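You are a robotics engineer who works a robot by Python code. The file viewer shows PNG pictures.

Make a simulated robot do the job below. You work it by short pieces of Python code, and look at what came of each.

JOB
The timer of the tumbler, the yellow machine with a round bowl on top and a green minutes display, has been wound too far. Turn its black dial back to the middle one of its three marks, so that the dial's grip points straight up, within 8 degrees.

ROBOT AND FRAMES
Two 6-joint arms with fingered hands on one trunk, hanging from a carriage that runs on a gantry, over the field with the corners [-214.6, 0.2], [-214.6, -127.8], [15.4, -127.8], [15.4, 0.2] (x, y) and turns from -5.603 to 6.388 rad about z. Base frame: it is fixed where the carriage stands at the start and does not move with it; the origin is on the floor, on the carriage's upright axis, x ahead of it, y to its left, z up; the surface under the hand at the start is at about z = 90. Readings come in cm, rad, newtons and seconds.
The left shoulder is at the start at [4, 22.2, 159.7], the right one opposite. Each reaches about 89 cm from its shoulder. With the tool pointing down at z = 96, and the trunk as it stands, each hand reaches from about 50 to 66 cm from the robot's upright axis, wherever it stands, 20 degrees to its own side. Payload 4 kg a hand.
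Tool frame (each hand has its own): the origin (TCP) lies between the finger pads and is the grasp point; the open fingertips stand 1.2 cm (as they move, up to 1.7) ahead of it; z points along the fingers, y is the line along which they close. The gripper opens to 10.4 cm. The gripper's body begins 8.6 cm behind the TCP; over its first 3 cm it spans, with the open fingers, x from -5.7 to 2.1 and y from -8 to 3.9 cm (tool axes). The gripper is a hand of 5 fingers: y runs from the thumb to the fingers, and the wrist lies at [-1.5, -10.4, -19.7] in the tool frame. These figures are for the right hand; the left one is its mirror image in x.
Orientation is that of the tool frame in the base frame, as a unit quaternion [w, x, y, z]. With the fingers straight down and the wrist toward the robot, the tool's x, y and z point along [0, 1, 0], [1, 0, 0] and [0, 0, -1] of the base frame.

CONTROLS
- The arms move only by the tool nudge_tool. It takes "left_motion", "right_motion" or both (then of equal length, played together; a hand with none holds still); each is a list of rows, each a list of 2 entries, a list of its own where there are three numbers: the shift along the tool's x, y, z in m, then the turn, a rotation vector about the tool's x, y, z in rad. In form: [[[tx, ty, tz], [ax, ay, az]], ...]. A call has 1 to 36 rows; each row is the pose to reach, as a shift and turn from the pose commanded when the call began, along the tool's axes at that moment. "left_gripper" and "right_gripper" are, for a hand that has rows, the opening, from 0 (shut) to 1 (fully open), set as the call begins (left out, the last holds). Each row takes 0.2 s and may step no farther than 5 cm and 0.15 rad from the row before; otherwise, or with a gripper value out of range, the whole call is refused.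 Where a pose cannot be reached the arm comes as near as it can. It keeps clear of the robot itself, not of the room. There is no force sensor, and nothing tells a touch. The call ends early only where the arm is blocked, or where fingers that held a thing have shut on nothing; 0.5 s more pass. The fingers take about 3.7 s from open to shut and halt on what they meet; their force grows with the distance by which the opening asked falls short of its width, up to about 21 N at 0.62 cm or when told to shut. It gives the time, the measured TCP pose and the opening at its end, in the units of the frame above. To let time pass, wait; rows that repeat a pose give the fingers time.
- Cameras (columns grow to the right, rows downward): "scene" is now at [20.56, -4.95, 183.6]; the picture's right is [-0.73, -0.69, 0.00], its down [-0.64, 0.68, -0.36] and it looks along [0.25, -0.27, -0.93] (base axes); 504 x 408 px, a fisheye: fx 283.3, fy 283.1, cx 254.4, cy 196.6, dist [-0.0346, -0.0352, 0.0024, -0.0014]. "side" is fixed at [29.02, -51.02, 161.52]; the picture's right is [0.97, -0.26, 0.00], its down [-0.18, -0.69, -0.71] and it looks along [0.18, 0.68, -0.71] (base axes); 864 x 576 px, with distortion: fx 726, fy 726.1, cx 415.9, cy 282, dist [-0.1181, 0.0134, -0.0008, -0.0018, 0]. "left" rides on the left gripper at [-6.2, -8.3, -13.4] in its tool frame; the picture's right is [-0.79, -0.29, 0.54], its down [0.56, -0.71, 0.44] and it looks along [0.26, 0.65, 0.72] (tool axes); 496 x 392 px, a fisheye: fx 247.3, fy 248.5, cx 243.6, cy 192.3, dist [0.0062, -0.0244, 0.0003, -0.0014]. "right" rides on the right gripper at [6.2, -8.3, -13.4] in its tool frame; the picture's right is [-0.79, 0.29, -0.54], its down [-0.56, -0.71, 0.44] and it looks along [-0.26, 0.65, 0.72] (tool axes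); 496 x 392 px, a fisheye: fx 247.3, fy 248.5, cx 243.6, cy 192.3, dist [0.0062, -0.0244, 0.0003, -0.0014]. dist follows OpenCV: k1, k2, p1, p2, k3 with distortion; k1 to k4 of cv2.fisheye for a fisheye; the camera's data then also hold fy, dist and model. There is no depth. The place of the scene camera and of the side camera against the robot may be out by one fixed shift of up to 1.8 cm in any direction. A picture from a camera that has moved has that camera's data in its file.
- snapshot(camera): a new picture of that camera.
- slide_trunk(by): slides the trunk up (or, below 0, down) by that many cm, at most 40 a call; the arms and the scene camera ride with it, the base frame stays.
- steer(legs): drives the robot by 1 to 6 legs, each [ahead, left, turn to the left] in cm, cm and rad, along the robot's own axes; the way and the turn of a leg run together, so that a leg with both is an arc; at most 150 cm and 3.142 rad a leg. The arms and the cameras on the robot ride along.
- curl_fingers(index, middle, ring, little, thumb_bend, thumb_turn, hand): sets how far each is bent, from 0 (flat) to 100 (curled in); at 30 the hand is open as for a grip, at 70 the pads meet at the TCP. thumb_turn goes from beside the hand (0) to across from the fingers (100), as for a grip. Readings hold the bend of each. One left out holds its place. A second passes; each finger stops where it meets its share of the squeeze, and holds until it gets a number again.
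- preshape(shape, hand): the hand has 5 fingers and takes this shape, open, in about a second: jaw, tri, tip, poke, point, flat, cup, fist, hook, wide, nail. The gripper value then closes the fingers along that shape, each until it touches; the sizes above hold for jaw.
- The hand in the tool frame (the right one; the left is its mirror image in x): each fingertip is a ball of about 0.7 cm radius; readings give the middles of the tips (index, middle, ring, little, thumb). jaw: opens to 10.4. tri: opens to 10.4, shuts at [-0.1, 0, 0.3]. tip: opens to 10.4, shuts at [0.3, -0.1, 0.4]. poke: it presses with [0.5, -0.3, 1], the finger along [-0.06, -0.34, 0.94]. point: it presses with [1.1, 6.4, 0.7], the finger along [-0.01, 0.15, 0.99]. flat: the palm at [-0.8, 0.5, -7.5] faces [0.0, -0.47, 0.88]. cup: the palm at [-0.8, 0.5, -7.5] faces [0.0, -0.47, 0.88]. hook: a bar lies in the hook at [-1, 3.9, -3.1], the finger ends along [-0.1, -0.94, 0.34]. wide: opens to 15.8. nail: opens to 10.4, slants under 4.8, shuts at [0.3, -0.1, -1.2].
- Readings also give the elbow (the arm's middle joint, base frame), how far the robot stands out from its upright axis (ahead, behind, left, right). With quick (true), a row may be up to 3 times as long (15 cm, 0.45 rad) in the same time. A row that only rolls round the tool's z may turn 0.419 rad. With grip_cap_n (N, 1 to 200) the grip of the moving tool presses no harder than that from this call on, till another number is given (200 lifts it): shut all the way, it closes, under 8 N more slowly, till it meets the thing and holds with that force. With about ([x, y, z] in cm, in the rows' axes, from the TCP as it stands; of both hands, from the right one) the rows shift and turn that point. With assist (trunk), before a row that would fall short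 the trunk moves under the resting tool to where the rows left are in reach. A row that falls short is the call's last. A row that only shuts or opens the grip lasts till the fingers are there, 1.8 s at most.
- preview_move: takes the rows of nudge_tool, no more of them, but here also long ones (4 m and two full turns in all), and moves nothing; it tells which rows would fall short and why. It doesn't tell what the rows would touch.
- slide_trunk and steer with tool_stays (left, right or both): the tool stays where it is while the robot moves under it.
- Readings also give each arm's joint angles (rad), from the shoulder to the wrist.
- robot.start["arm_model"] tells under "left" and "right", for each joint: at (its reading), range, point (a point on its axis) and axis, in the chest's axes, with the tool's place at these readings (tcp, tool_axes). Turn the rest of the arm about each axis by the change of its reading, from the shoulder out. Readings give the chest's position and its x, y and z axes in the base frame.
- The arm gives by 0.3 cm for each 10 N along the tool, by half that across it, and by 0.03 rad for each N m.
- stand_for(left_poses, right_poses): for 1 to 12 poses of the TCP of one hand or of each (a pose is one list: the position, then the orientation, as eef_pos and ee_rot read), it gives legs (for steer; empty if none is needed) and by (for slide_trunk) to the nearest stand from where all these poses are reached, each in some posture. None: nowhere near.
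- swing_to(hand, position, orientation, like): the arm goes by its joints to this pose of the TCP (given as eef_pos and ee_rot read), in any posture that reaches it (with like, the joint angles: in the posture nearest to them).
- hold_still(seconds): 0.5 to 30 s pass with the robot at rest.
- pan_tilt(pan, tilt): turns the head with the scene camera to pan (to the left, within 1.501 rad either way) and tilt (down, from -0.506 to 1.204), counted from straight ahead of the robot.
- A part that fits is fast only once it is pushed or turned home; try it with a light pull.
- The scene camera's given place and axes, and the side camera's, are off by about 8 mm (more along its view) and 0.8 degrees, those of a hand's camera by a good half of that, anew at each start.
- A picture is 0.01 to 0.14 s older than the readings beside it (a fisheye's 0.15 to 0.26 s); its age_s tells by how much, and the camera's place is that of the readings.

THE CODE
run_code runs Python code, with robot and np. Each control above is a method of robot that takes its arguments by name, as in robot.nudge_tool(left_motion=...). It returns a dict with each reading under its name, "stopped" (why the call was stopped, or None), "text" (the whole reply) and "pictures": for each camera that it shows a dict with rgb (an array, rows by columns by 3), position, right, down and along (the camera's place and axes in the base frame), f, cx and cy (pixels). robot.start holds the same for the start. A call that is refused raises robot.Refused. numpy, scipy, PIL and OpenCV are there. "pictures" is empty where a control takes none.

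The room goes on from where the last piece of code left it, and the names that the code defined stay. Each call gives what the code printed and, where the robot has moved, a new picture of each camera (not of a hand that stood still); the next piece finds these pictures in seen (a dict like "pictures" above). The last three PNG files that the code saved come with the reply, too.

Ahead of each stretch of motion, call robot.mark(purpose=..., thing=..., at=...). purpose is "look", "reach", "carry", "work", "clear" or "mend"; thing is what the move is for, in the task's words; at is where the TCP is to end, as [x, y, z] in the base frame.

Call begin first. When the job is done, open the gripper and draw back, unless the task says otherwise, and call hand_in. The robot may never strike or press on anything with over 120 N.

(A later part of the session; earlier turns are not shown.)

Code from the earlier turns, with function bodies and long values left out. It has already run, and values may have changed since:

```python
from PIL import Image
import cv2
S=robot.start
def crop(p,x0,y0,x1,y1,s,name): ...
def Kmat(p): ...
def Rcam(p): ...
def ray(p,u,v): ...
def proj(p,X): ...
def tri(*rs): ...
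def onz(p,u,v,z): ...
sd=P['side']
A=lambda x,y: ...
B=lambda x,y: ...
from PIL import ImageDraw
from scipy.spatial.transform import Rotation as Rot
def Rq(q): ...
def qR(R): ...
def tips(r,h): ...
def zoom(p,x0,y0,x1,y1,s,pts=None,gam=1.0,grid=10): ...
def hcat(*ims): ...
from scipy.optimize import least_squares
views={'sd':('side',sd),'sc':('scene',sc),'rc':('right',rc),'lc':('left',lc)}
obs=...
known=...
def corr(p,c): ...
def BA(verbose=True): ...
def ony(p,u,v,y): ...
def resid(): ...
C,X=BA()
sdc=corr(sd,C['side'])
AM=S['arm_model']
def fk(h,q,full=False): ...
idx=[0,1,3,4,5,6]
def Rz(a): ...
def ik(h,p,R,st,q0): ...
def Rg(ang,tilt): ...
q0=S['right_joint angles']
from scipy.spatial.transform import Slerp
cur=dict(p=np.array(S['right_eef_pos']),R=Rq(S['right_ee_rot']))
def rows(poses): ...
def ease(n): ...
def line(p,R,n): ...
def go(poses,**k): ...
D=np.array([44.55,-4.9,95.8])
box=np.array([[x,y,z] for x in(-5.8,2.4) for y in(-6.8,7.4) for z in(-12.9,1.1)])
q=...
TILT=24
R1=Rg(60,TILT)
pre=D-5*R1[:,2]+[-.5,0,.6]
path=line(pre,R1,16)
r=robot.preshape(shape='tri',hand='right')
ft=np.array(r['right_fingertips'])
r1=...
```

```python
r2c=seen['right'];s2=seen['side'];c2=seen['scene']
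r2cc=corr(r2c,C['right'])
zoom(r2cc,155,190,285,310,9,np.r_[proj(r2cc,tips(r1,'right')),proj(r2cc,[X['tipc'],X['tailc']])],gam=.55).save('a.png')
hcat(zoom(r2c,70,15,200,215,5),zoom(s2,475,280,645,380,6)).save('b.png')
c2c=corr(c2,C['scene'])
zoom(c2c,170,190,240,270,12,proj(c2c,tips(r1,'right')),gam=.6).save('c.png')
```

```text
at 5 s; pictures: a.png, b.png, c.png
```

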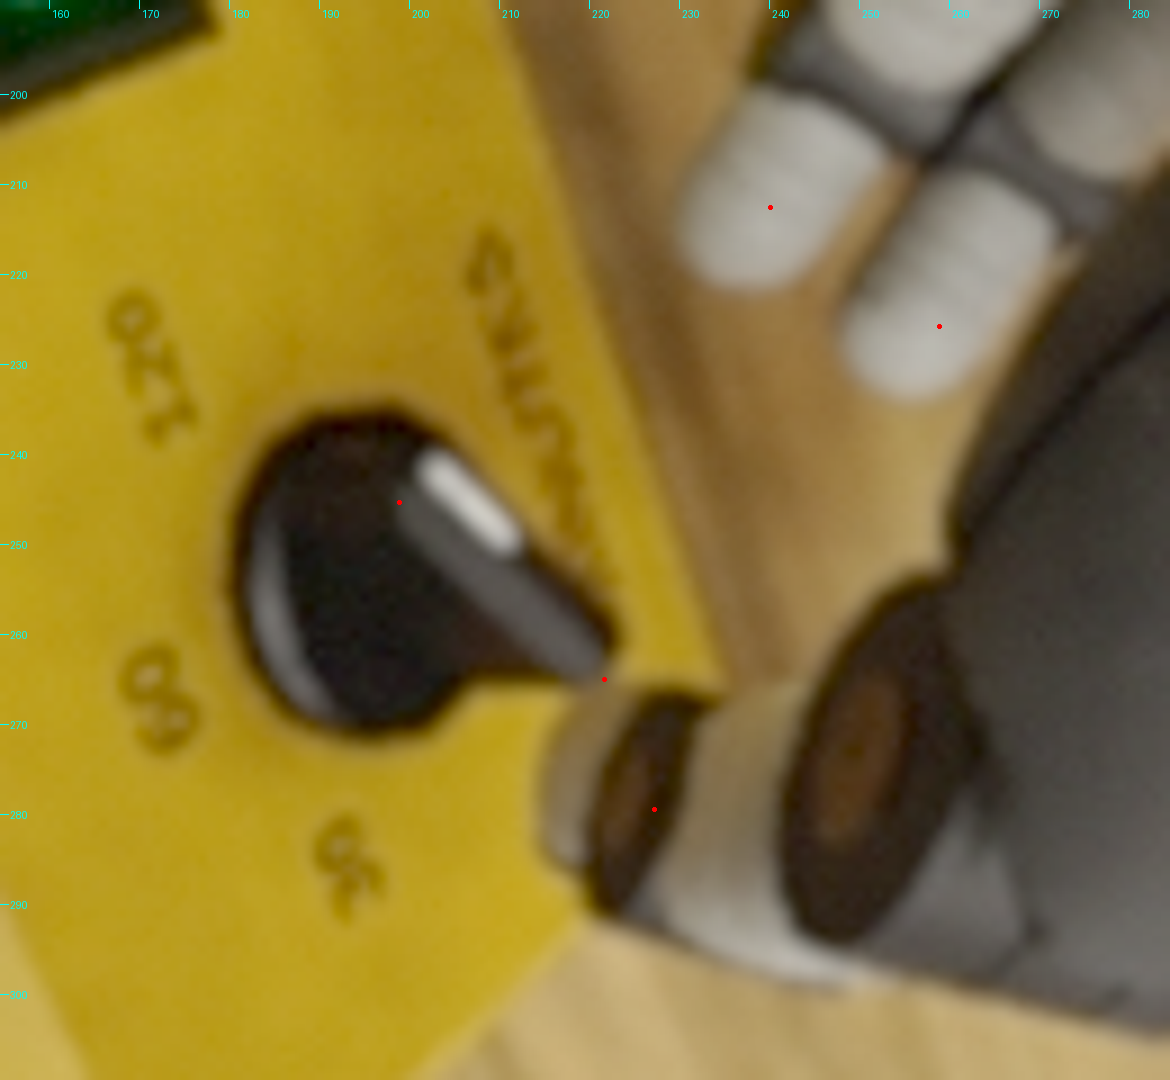

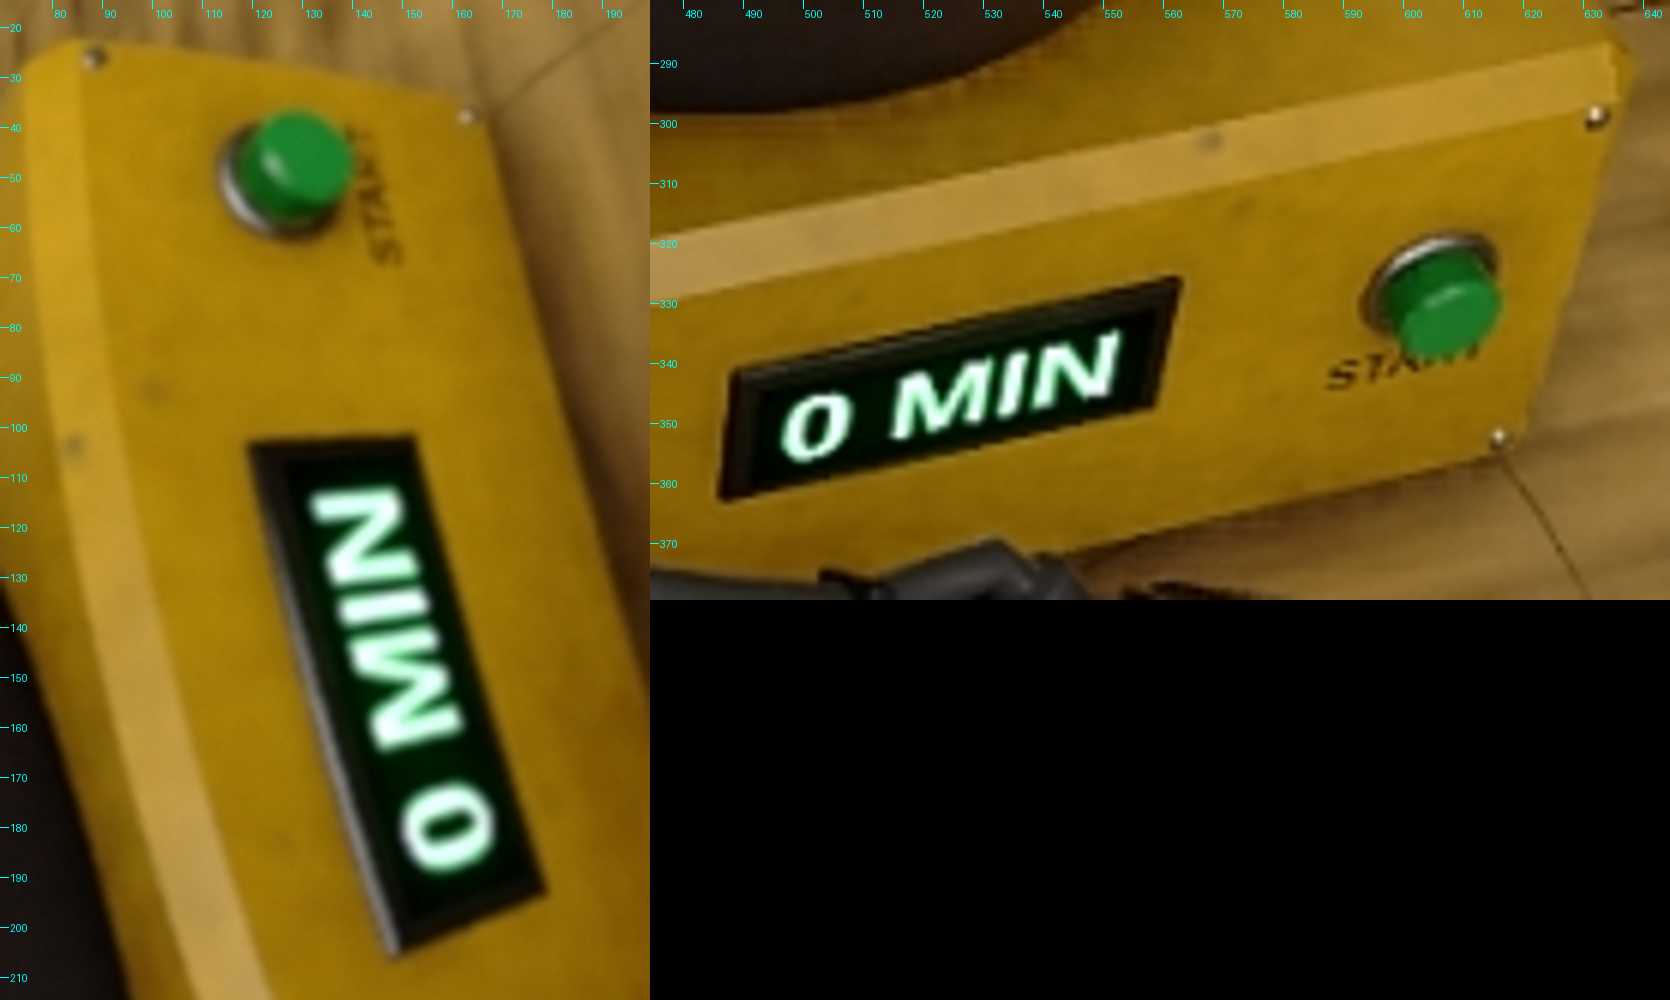

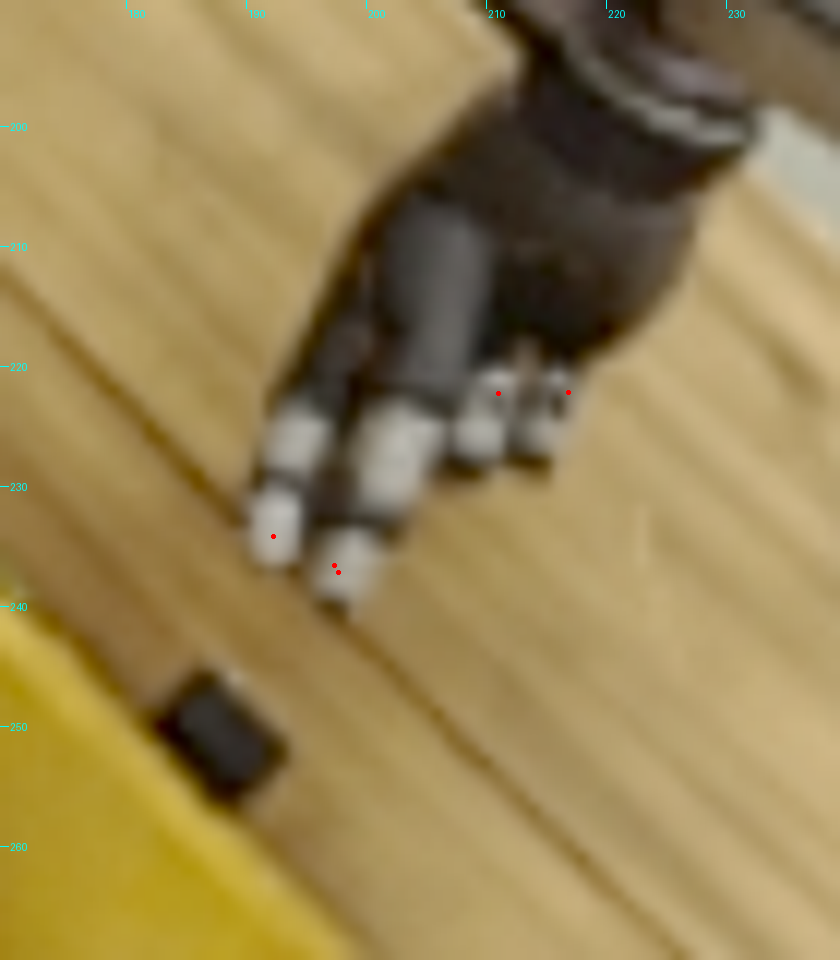

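```python
views['r2']=('right',r2c);views['c2']=('scene',c2)
t1=tips(r1,'right')
known+=[('r2',t1[0],(238.3,214)),('r2',t1[1],(256.2,226)),('c2',t1[0],(192.4,234.5)),('c2',t1[4],(197.8,237.3))]
obs['green']=dict(sc=(147,208.7),rc=(72.5,116.5),sd=(608,332.5),r2=(131,46.3))
obs.update({
'm30':dict(sd=(416.3,365.3),r2=(193.3,285.8)),'m60':dict(sd=(440,352.5),r2=(172.2,267.2)),'m120':dict(sd=(464.5,355),r2=(171.4,230.3)),
'wa':dict(sd=(450.5,384.8),r2=(211.7,250.3)),'wb':dict(sd=(459.7,379.2),r2=(201.7,240.2)),
'scrTR':dict(sd=(632.2,298.8),r2=(88.3,26.2),rc=(85.5,79)),'scrBR':dict(sd=(616,352.6),r2=(163,37.7),rc=(80.2,130.3)),
'dBL':dict(sd=(485.7,363.2),r2=(179.3,193.3)),'dBR':dict(sd=(558.8,347),r2=(152.7,101.3),rc=(38.7,151.7)),
'dTR':dict(sd=(563.3,325.2),r2=(118.7,102.7),rc=(36,132.7)),'zero':dict(sd=(502.2,350.7),r2=(159.2,180)),
'spot':dict(sd=(567.7,302.8),r2=(84.3,103.7),rc=(33,108)),
})
obs['tipc']['r2']=(200,244.3);obs['tailc']['r2']=(220,264.5)
C,X=BA()
sdc=corr(sd,C['side']);r2cc=corr(r2c,C['right'])
for a,b in(('wa','wb'),('tailc','tipc')):
    d=X[b]-X[a];print(np.degrees(np.arctan2(d[0],d[2])))
yf=np.mean([X[k][1] for k in('m30','m60','m120')]);print('face',yf)
for uv in[(180.3,254),(195,272),(183,241),(185,267)]: print(ony(r2cc,*uv,yf))
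```

```text
rms 0.43023782001284266 max 2.1645650576664845 table 89.75144001137119
side [-0.111  0.725  1.006 -0.001  0.001  0.002]
scene [ 0.52  -0.201  1.329 -0.003  0.026 -0.007]
right [ 0.253 -0.269 -0.372 -0.004  0.001  0.007]
left [-0.167 -0.099 -0.008 -0.005  0.001  0.003]
b1 [80.85 -1.62 93.8 ]
b2 [80.82 -8.61 93.82]
b3 [ 80.85 -15.68  93.86]
w1 [92.4  -5.81 93.29]
w2 [99.36 -5.81 93.26]
w3 [ 99.68 -19.76  92.99]
w4 [ 92.73 -19.69  92.88]
T_y1 [85.37  5.33 89.75]
T_y2 [106.13   0.99  89.75]
g1 [  6.37 -10.29  93.77]
g2 [ 20.5  -10.45  93.97]
g3 [ 20.39 -14.84  93.57]
g4 [  6.38 -14.8   93.64]
g5 [ 6.42 -4.78 93.65]
g6 [20.46 -4.99 93.97]
T_cr [ 5.35 -8.82 89.75]
bolt [37.34  3.85 90.4 ]
F_r1 [147.64 -86.18   0.  ]
F_r2 [136.19 -81.21  -0.  ]
tipc [45.8  -5.16 96.76]
tailc [43.07 -5.13 95.24]
green [64.86 -3.35 96.38]
m30 [41.81 -2.71 97.14]
m60 [44.5  -2.68 98.47]
m120 [47.38 -2.69 97.11]
wa [44.92 -5.57 96.11]
wb [46.04 -5.31 96.5 ]
scrTR [ 67.65  -2.41 100.36]
scrBR [67.53 -2.55 90.78]
dBL [50.07 -2.68 94.77]
dBR [59.19 -2.52 94.54]
dTR [59.08 -2.74 98.55]
zero [51.79 -2.95 96.76]
spot [ 59.57  -1.93 101.4 ]
70.79765899183552
60.83184306898328
face -2.6931941482684922
[45.11 -2.69 97.13]
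[42.83 -2.69 96.33]
[46.01 -2.69 96.3 ]
[43.84 -2.69 97.19]
at 5 s; pictures: none, as the robot has not moved
```

```python
cur['p']=(cur['p']+np.array(r1['right_eef_pos']))/2
D=np.array([44.55,-4.7,95.58])
robot.mark(purpose='reach',thing="the tumbler's black dial",at=D.tolist())
p0=cur['p'].copy();mid=D-2.2*R1[:,2]
r2=go([((1-s)**2*p0+2*s*(1-s)*mid+s*s*D,R1) for s in ease(7)])
print(tips(r2,'right'))
p=corr(r2['pictures']['right'],C['right'])
zoom(p,180,180,310,310,8,np.r_[proj(p,tips(r2,'right')),proj(p,[X['tipc'],X['tailc'],X['m60'],X['m120'],X['m30']])],gam=.55).save('a.png')
p=corr(r2['pictures']['scene'],C['scene'])
zoom(p,165,205,225,270,12,proj(p,tips(r2,'right')),gam=.6).save('c.png')
```

```text
stopped None
{'t': 6.4, 'right_eef_pos': [44.56, -4.51, 95.6], 'right_ee_rot': [-0.63, 0.707, 0.319, 0.038], 'right_width': 3.41, 'right_shape': 'tri', 'right_bend': [57.0, 56.0, 95.0, 96.0, 57.0, 100.0], 'right_fingertips': [[0.82, 2.52, 0.39], [-1.04, 2.53, 0.48], [-2.57, -0.62, -5.47], [-4.2, -0.98, -6.22], [0.03, -2.62, 0.31]], 'right_joint angles': [0.463, -0.051, 0.0, 0.586, 0.859, -1.171, 0.543], 'right_elbow': [22.1, -20.82, 130.37], "right joints allow a turn about the tool's z of": [0.175, -0.349]}
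err [0.01 0.19 0.02] [-0.02   0.068 -0.267]
[[ 46.332  -3.829  93.711]
 [ 44.83   -4.497  92.836]
 [ 44.116 -10.55   96.078]
 [ 42.904 -11.893  95.8  ]
 [ 43.169  -4.207  97.821]]
Traceback (most recent call last):
  File "code13", line 8, in <module>
    p=corr(r2['pictures']['right'],C['right'])
           ~~~~~~~~~~~~~~^^^^^^^^^
KeyError: 'right'
at 6 s; pictures: scene, right, side
```

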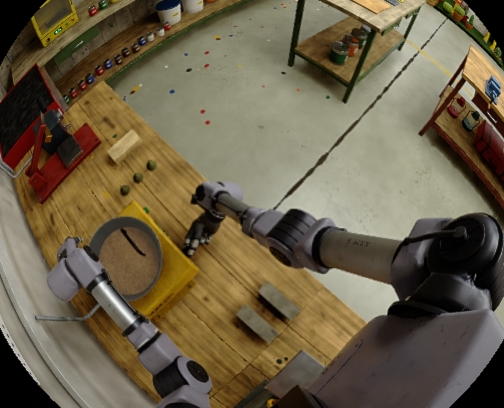

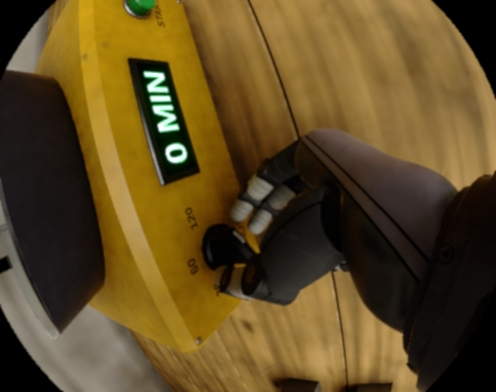

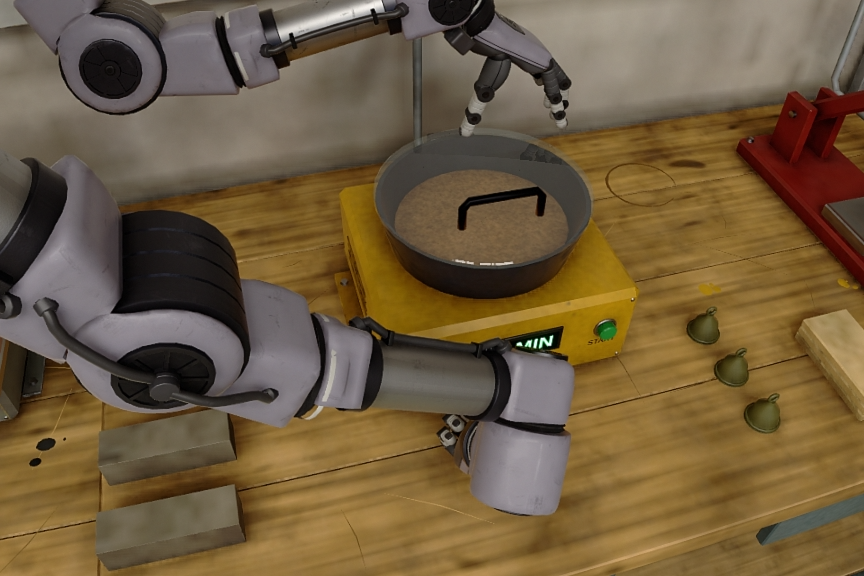

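```python
r3c=seen['right']
p=corr(r3c,C['right'])
zoom(p,175,180,305,310,8,np.r_[proj(p,tips(r2,'right')),proj(p,[X['tipc'],X['tailc'],X['m60'],X['m120'],X['m30']])],gam=.55).save('a.png')
p=corr(seen['scene'],C['scene'])
zoom(p,165,205,225,270,12,proj(p,tips(r2,'right')),gam=.6).save('c.png')
```

```text
at 6 s; pictures: a.png, c.png
```

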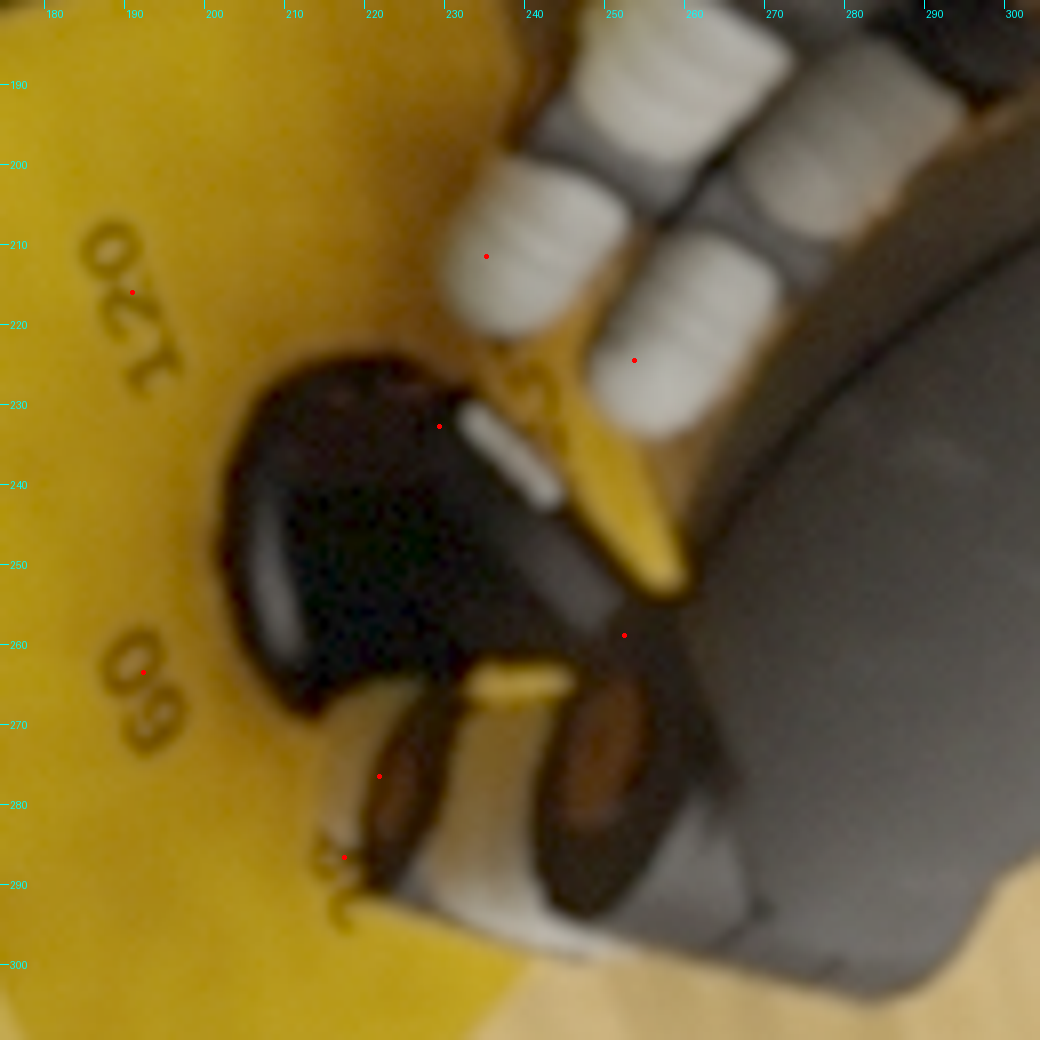

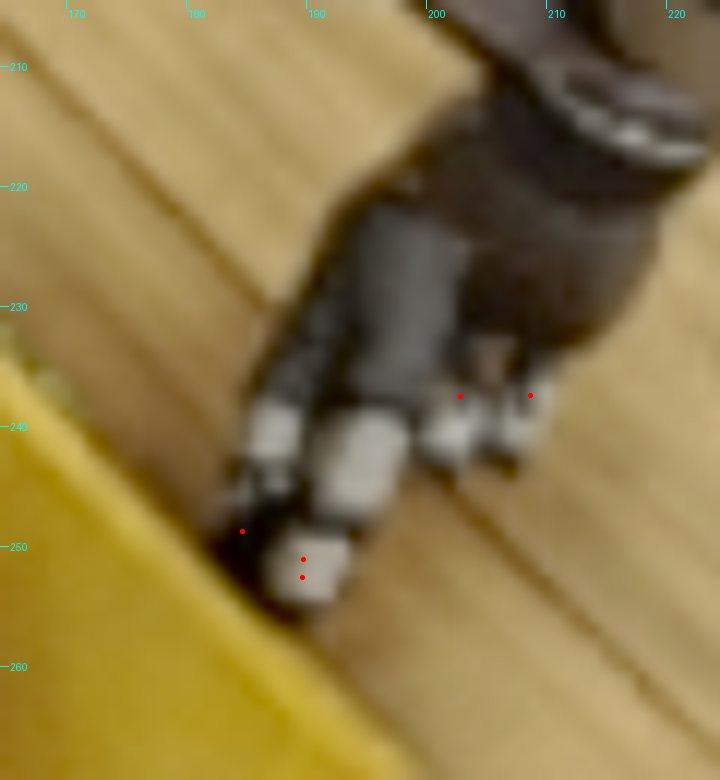

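```python
robot.mark(purpose='reach',thing="the tumbler's black dial",at=D.tolist())
r3=go([(D,R1)],right_gripper=0.0,grip_cap_n=15)
print(tips(r3,'right'))
```

```text
stopped None
{'t': 8.3, 'right_eef_pos': [44.39, -4.78, 95.63], 'right_ee_rot': [-0.63, 0.706, 0.319, 0.038], 'right_width': 1.06, 'right_shape': 'tri', 'right_bend': [66.0, 70.0, 99.0, 100.0, 65.0, 100.0], 'right_fingertips': [[0.71, 1.31, 0.25], [-1.02, 0.6, 0.34], [-2.59, -0.72, -6.09], [-4.15, -1.03, -6.63], [-0.17, -1.61, 0.33]], 'right_joint angles': [0.461, -0.049, 0.0, 0.588, 0.862, -1.171, 0.541], 'right_elbow': [21.96, -20.7, 130.6], "right joints allow a turn about the tool's z of": [0.175, -0.349]}
err [-0.16 -0.08  0.05] [ 0.052  0.064 -0.23 ]
[[ 45.52   -4.267  94.768]
 [ 43.762  -4.881  94.576]
 [ 44.1   -11.396  96.303]
 [ 42.896 -12.519  95.969]
 [ 43.337  -4.545  96.881]]
at 8 s; pictures: scene, right, side
```

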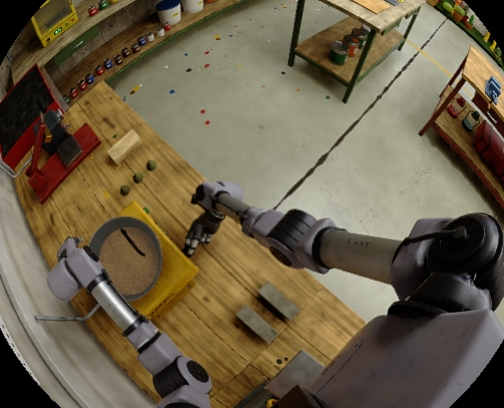

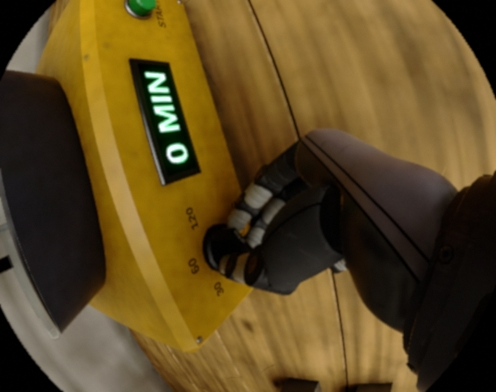

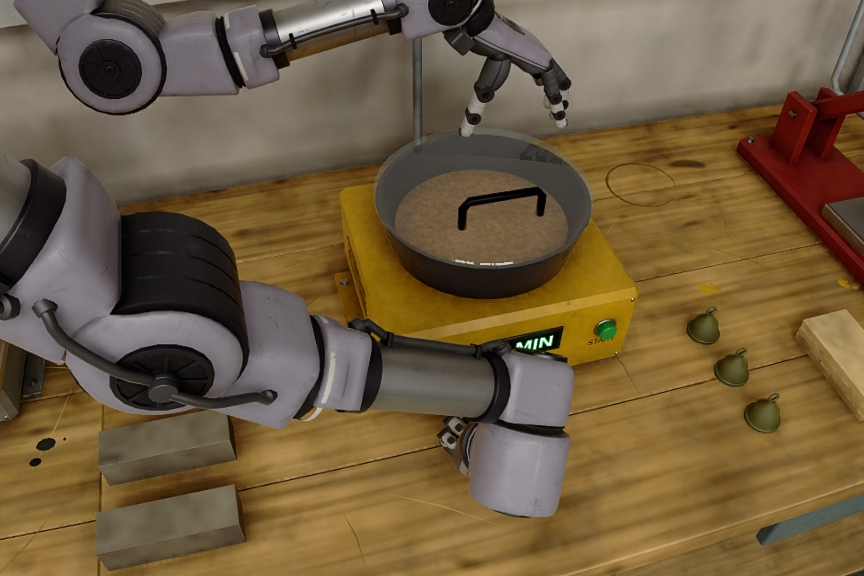

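```python
r4c=seen['right']
def dialview(pic,cam,y,name=None,half=4.5,s=90,gam=.55):
    p=corr(pic,C[cam]);n=int(2*half*s);g=(np.arange(n)-n/2+.5)/s
    xx,zz=np.meshgrid(D[0]+g,D[2]-g);uv=proj(p,np.c_[xx.ravel(),np.full(n*n,y),zz.ravel()]).reshape(n,n,2).astype(np.float32)
    a=cv2.remap((255*(p['rgb']/255.)**gam).astype(np.uint8),uv[...,0],uv[...,1],cv2.INTER_CUBIC)
    im=Image.fromarray(a);d=ImageDraw.Draw(im);d.ellipse([n/2-3,n/2-3,n/2+3,n/2+3],fill='red')
    for an in(0,30,60): d.line([n/2+2*s*np.sin(np.radians(an)),n/2-2*s*np.cos(np.radians(an)),n/2+3*s*np.sin(np.radians(an)),n/2-3*s*np.cos(np.radians(an))],fill='cyan')
    return im
p=corr(r4c,C['right'])
zoom(p,175,180,305,310,8,np.r_[proj(p,tips(r3,'right')),proj(p,[X['tipc'],X['tailc'],X['m60'],X['m120'],X['m30']])],gam=.55).save('a.png')
hcat(*[dialview(c,'right',-5.45,half=3.2) for c in(r2c,r3c,r4c)]).save('b.png')
```

```text
at 8 s; pictures: a.png, b.png
```

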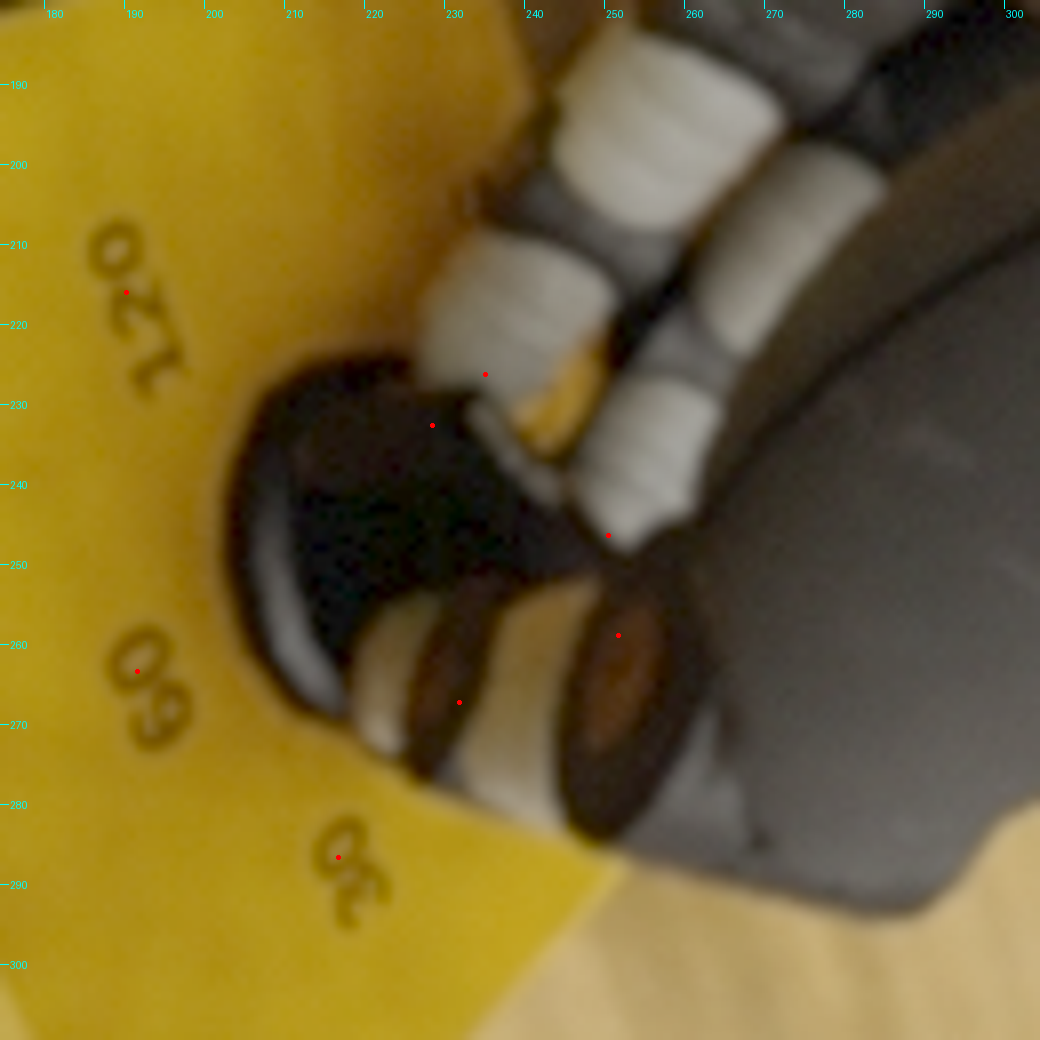

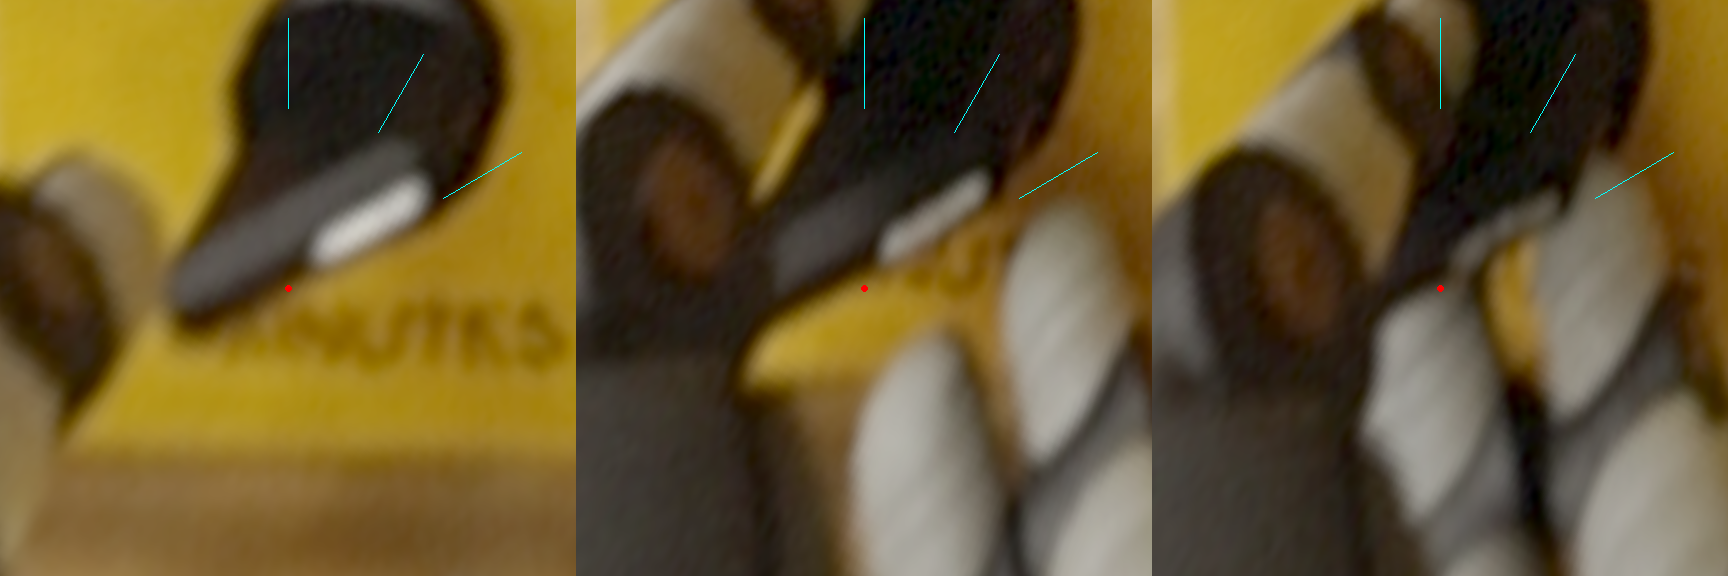

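```python
print(onz(corr(c2,C['scene']),189,245.8,96.4))
D=np.array([44.47,-4.88,95.9])
robot.mark(purpose='work',thing="the tumbler's black dial",at=D.tolist())
r4=go(line(D,R1,2),right_gripper=0.0,grip_cap_n=20)
ft=np.array(r4['right_fingertips'])
if abs(ft[0,1]-ft[1,1])<0.35 and r4['right_width']>0.4:
    r5=go([(D,Rg(60-60*s,TILT)) for s in ease(15)])
```

```text
[45.26 -5.55 96.4 ]
stopped None
{'t': 9.0, 'right_eef_pos': [44.49, -4.83, 95.78], 'right_ee_rot': [-0.628, 0.708, 0.32, 0.038], 'right_width': 0.9, 'right_shape': 'tri', 'right_bend': [64.0, 70.0, 100.0, 100.0, 66.0, 100.0], 'right_fingertips': [[0.73, 1.59, 0.31], [-1.03, 0.89, 0.42], [-2.7, -0.48, -6.54], [-4.26, -0.66, -7.06], [-0.23, -1.43, 0.32]], 'right_joint angles': [0.433, -0.051, 0.0, 0.649, 0.845, -1.189, 0.571], 'right_elbow': [20.87, -20.64, 129.71], "right joints allow a turn about the tool's z of": [0.349, -0.349]}
err [ 0.02  0.05 -0.12] [-0.258 -0.074 -0.231]
at 9 s; pictures: scene, side
```

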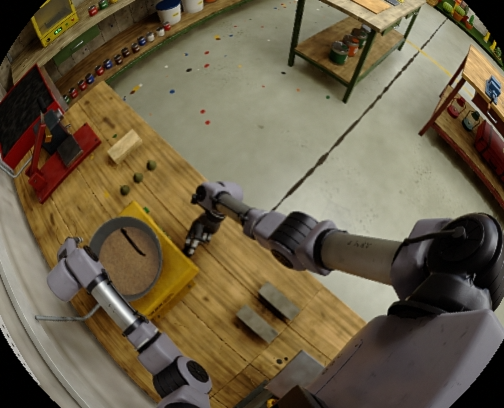

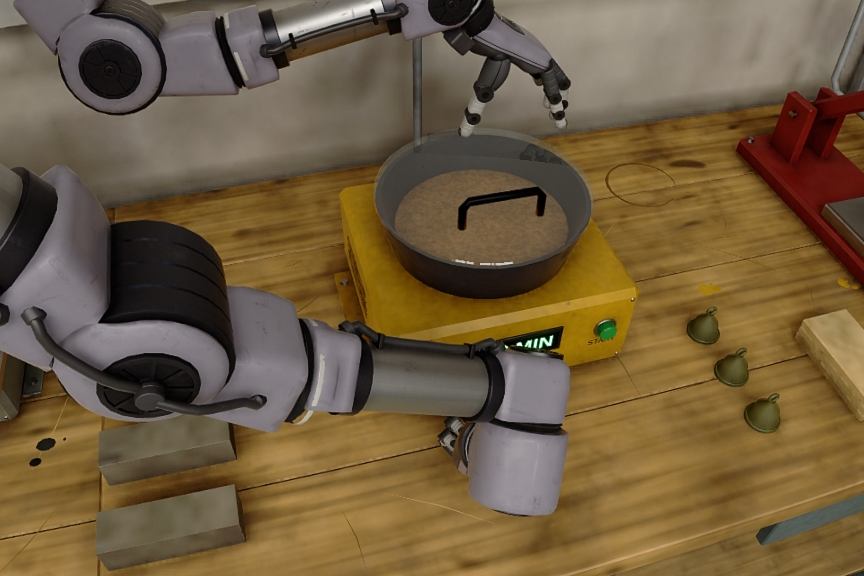

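```python
sn=robot.snapshot(camera='right');r5c=sn['pictures']['right']
print({k:sn[k] for k in sn if k.startswith('right')})
print(tips(r4,'right'))
p=corr(r5c,C['right'])
th=np.radians(np.arange(0,360,10))
def circ(y,r): return np.c_[D[0]+r*np.sin(th),np.full(len(th),y),D[2]+r*np.cos(th)]
zoom(p,180,195,290,300,10,np.r_[proj(p,tips(r4,'right'))],gam=.45).save('a.png')
p=corr(r2c,C['right'])
hcat(zoom(p,170,225,230,280,13,np.r_[proj(p,circ(-2.9,1.7)),proj(p,circ(-3.6,1.7))],gam=.45),zoom(sdc,415,350,470,400,14,np.r_[proj(sdc,circ(-2.9,1.7)),proj(sdc,circ(-3.6,1.7))],gam=.45)).save('b.png')
```

```text
{}
[[ 45.757  -4.26   94.672]
 [ 43.974  -4.869  94.453]
 [ 44.388 -11.9    96.324]
 [ 43.243 -13.007  95.877]
 [ 43.48   -4.622  96.846]]
at 9 s; pictures: a.png, b.png
```

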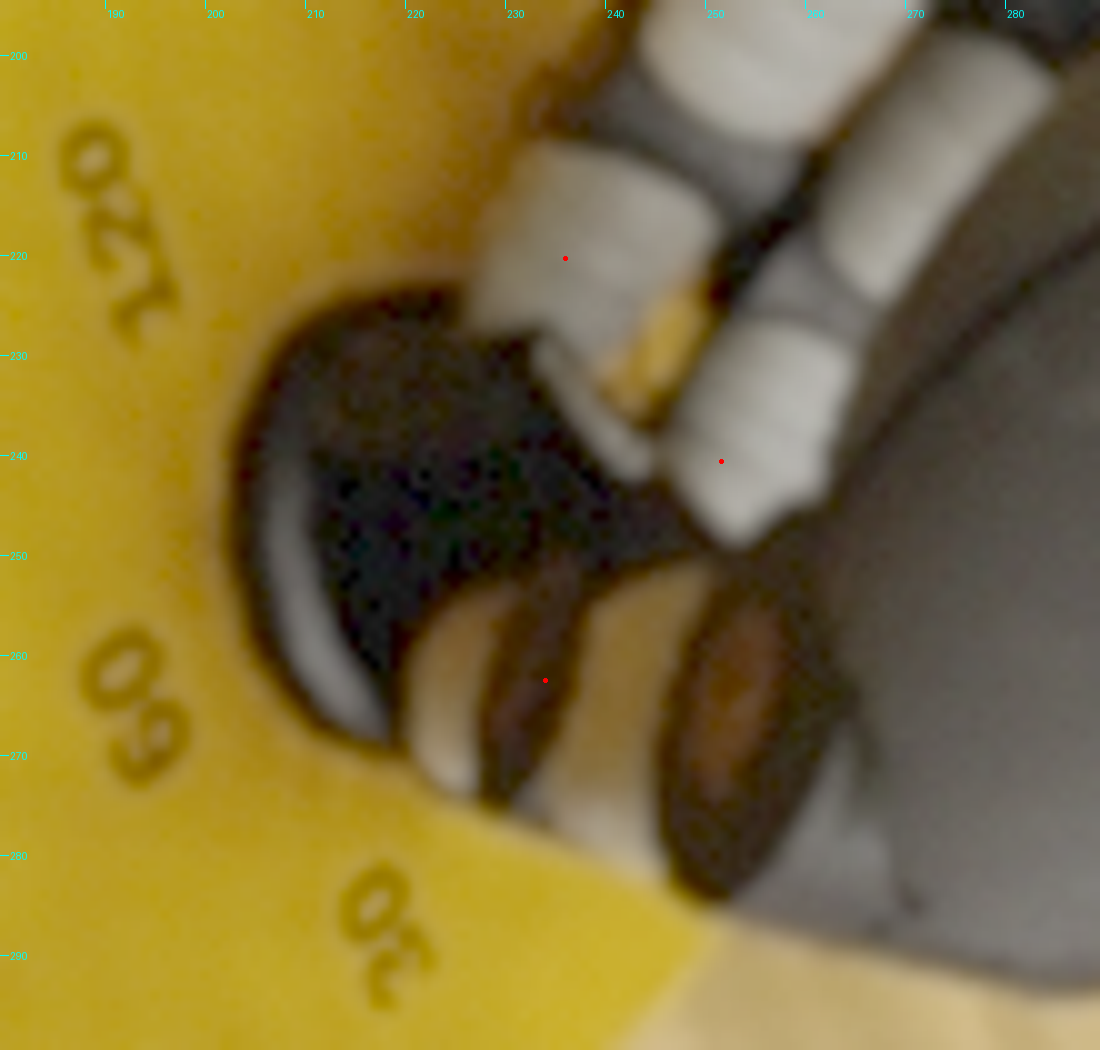

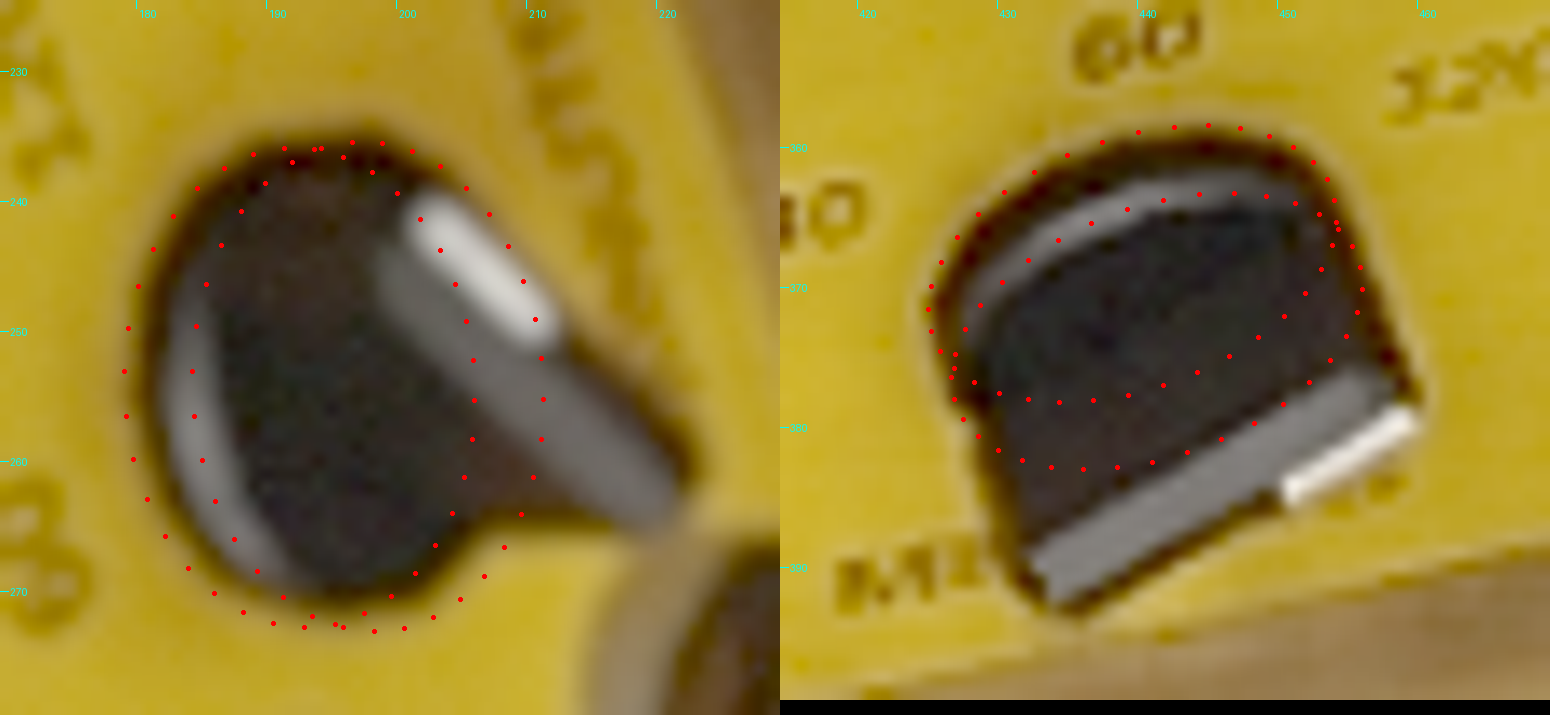

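```python
robot.mark(purpose='work',thing="the tumbler's black dial",at=D.tolist())
r5=go([(D,Rg(60-60*s,TILT)) for s in ease(15)])
print(tips(r5,'right'))
r6c=robot.snapshot(camera='right')['pictures']['right'];s6=robot.snapshot(camera='side')['pictures']['side']
p=corr(r6c,C['right'])
zoom(p,175,185,295,305,9,np.r_[proj(p,tips(r5,'right'))],gam=.45).save('a.png')
hcat(dialview(r6c,'right',-5.55,half=3.5),dialview(s6,'side',-5.55,half=3.5)).save('b.png')
```

```text
stopped None
{'t': 12.3, 'right_eef_pos': [44.52, -4.91, 95.91], 'right_ee_rot': [-0.383, 0.594, 0.593, 0.386], 'right_width': 1.05, 'right_shape': 'tri', 'right_bend': [65.0, 70.0, 100.0, 100.0, 66.0, 100.0], 'right_fingertips': [[0.72, 1.43, 0.32], [-0.98, 0.68, 0.42], [-2.7, -0.48, -6.54], [-4.26, -0.66, -7.06], [-0.19, -1.15, 0.28]], 'right_joint angles': [0.143, 0.019, 0.0, 0.904, 1.616, -0.826, -0.679], 'right_elbow': [11.84, -23.09, 126.36], "right joints allow a turn about the tool's z of": [2.269, -0.175]}
err [ 0.05 -0.03  0.01] [-0.125 -0.16  -0.2  ]
[[ 45.951  -4.329  96.44 ]
 [ 45.203  -4.93   94.846]
 [ 44.015 -11.981  96.118]
 [ 43.834 -13.092  94.906]
 [ 43.371  -4.728  95.619]]
at 12 s; pictures: scene, right, side, a.png, b.png
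```

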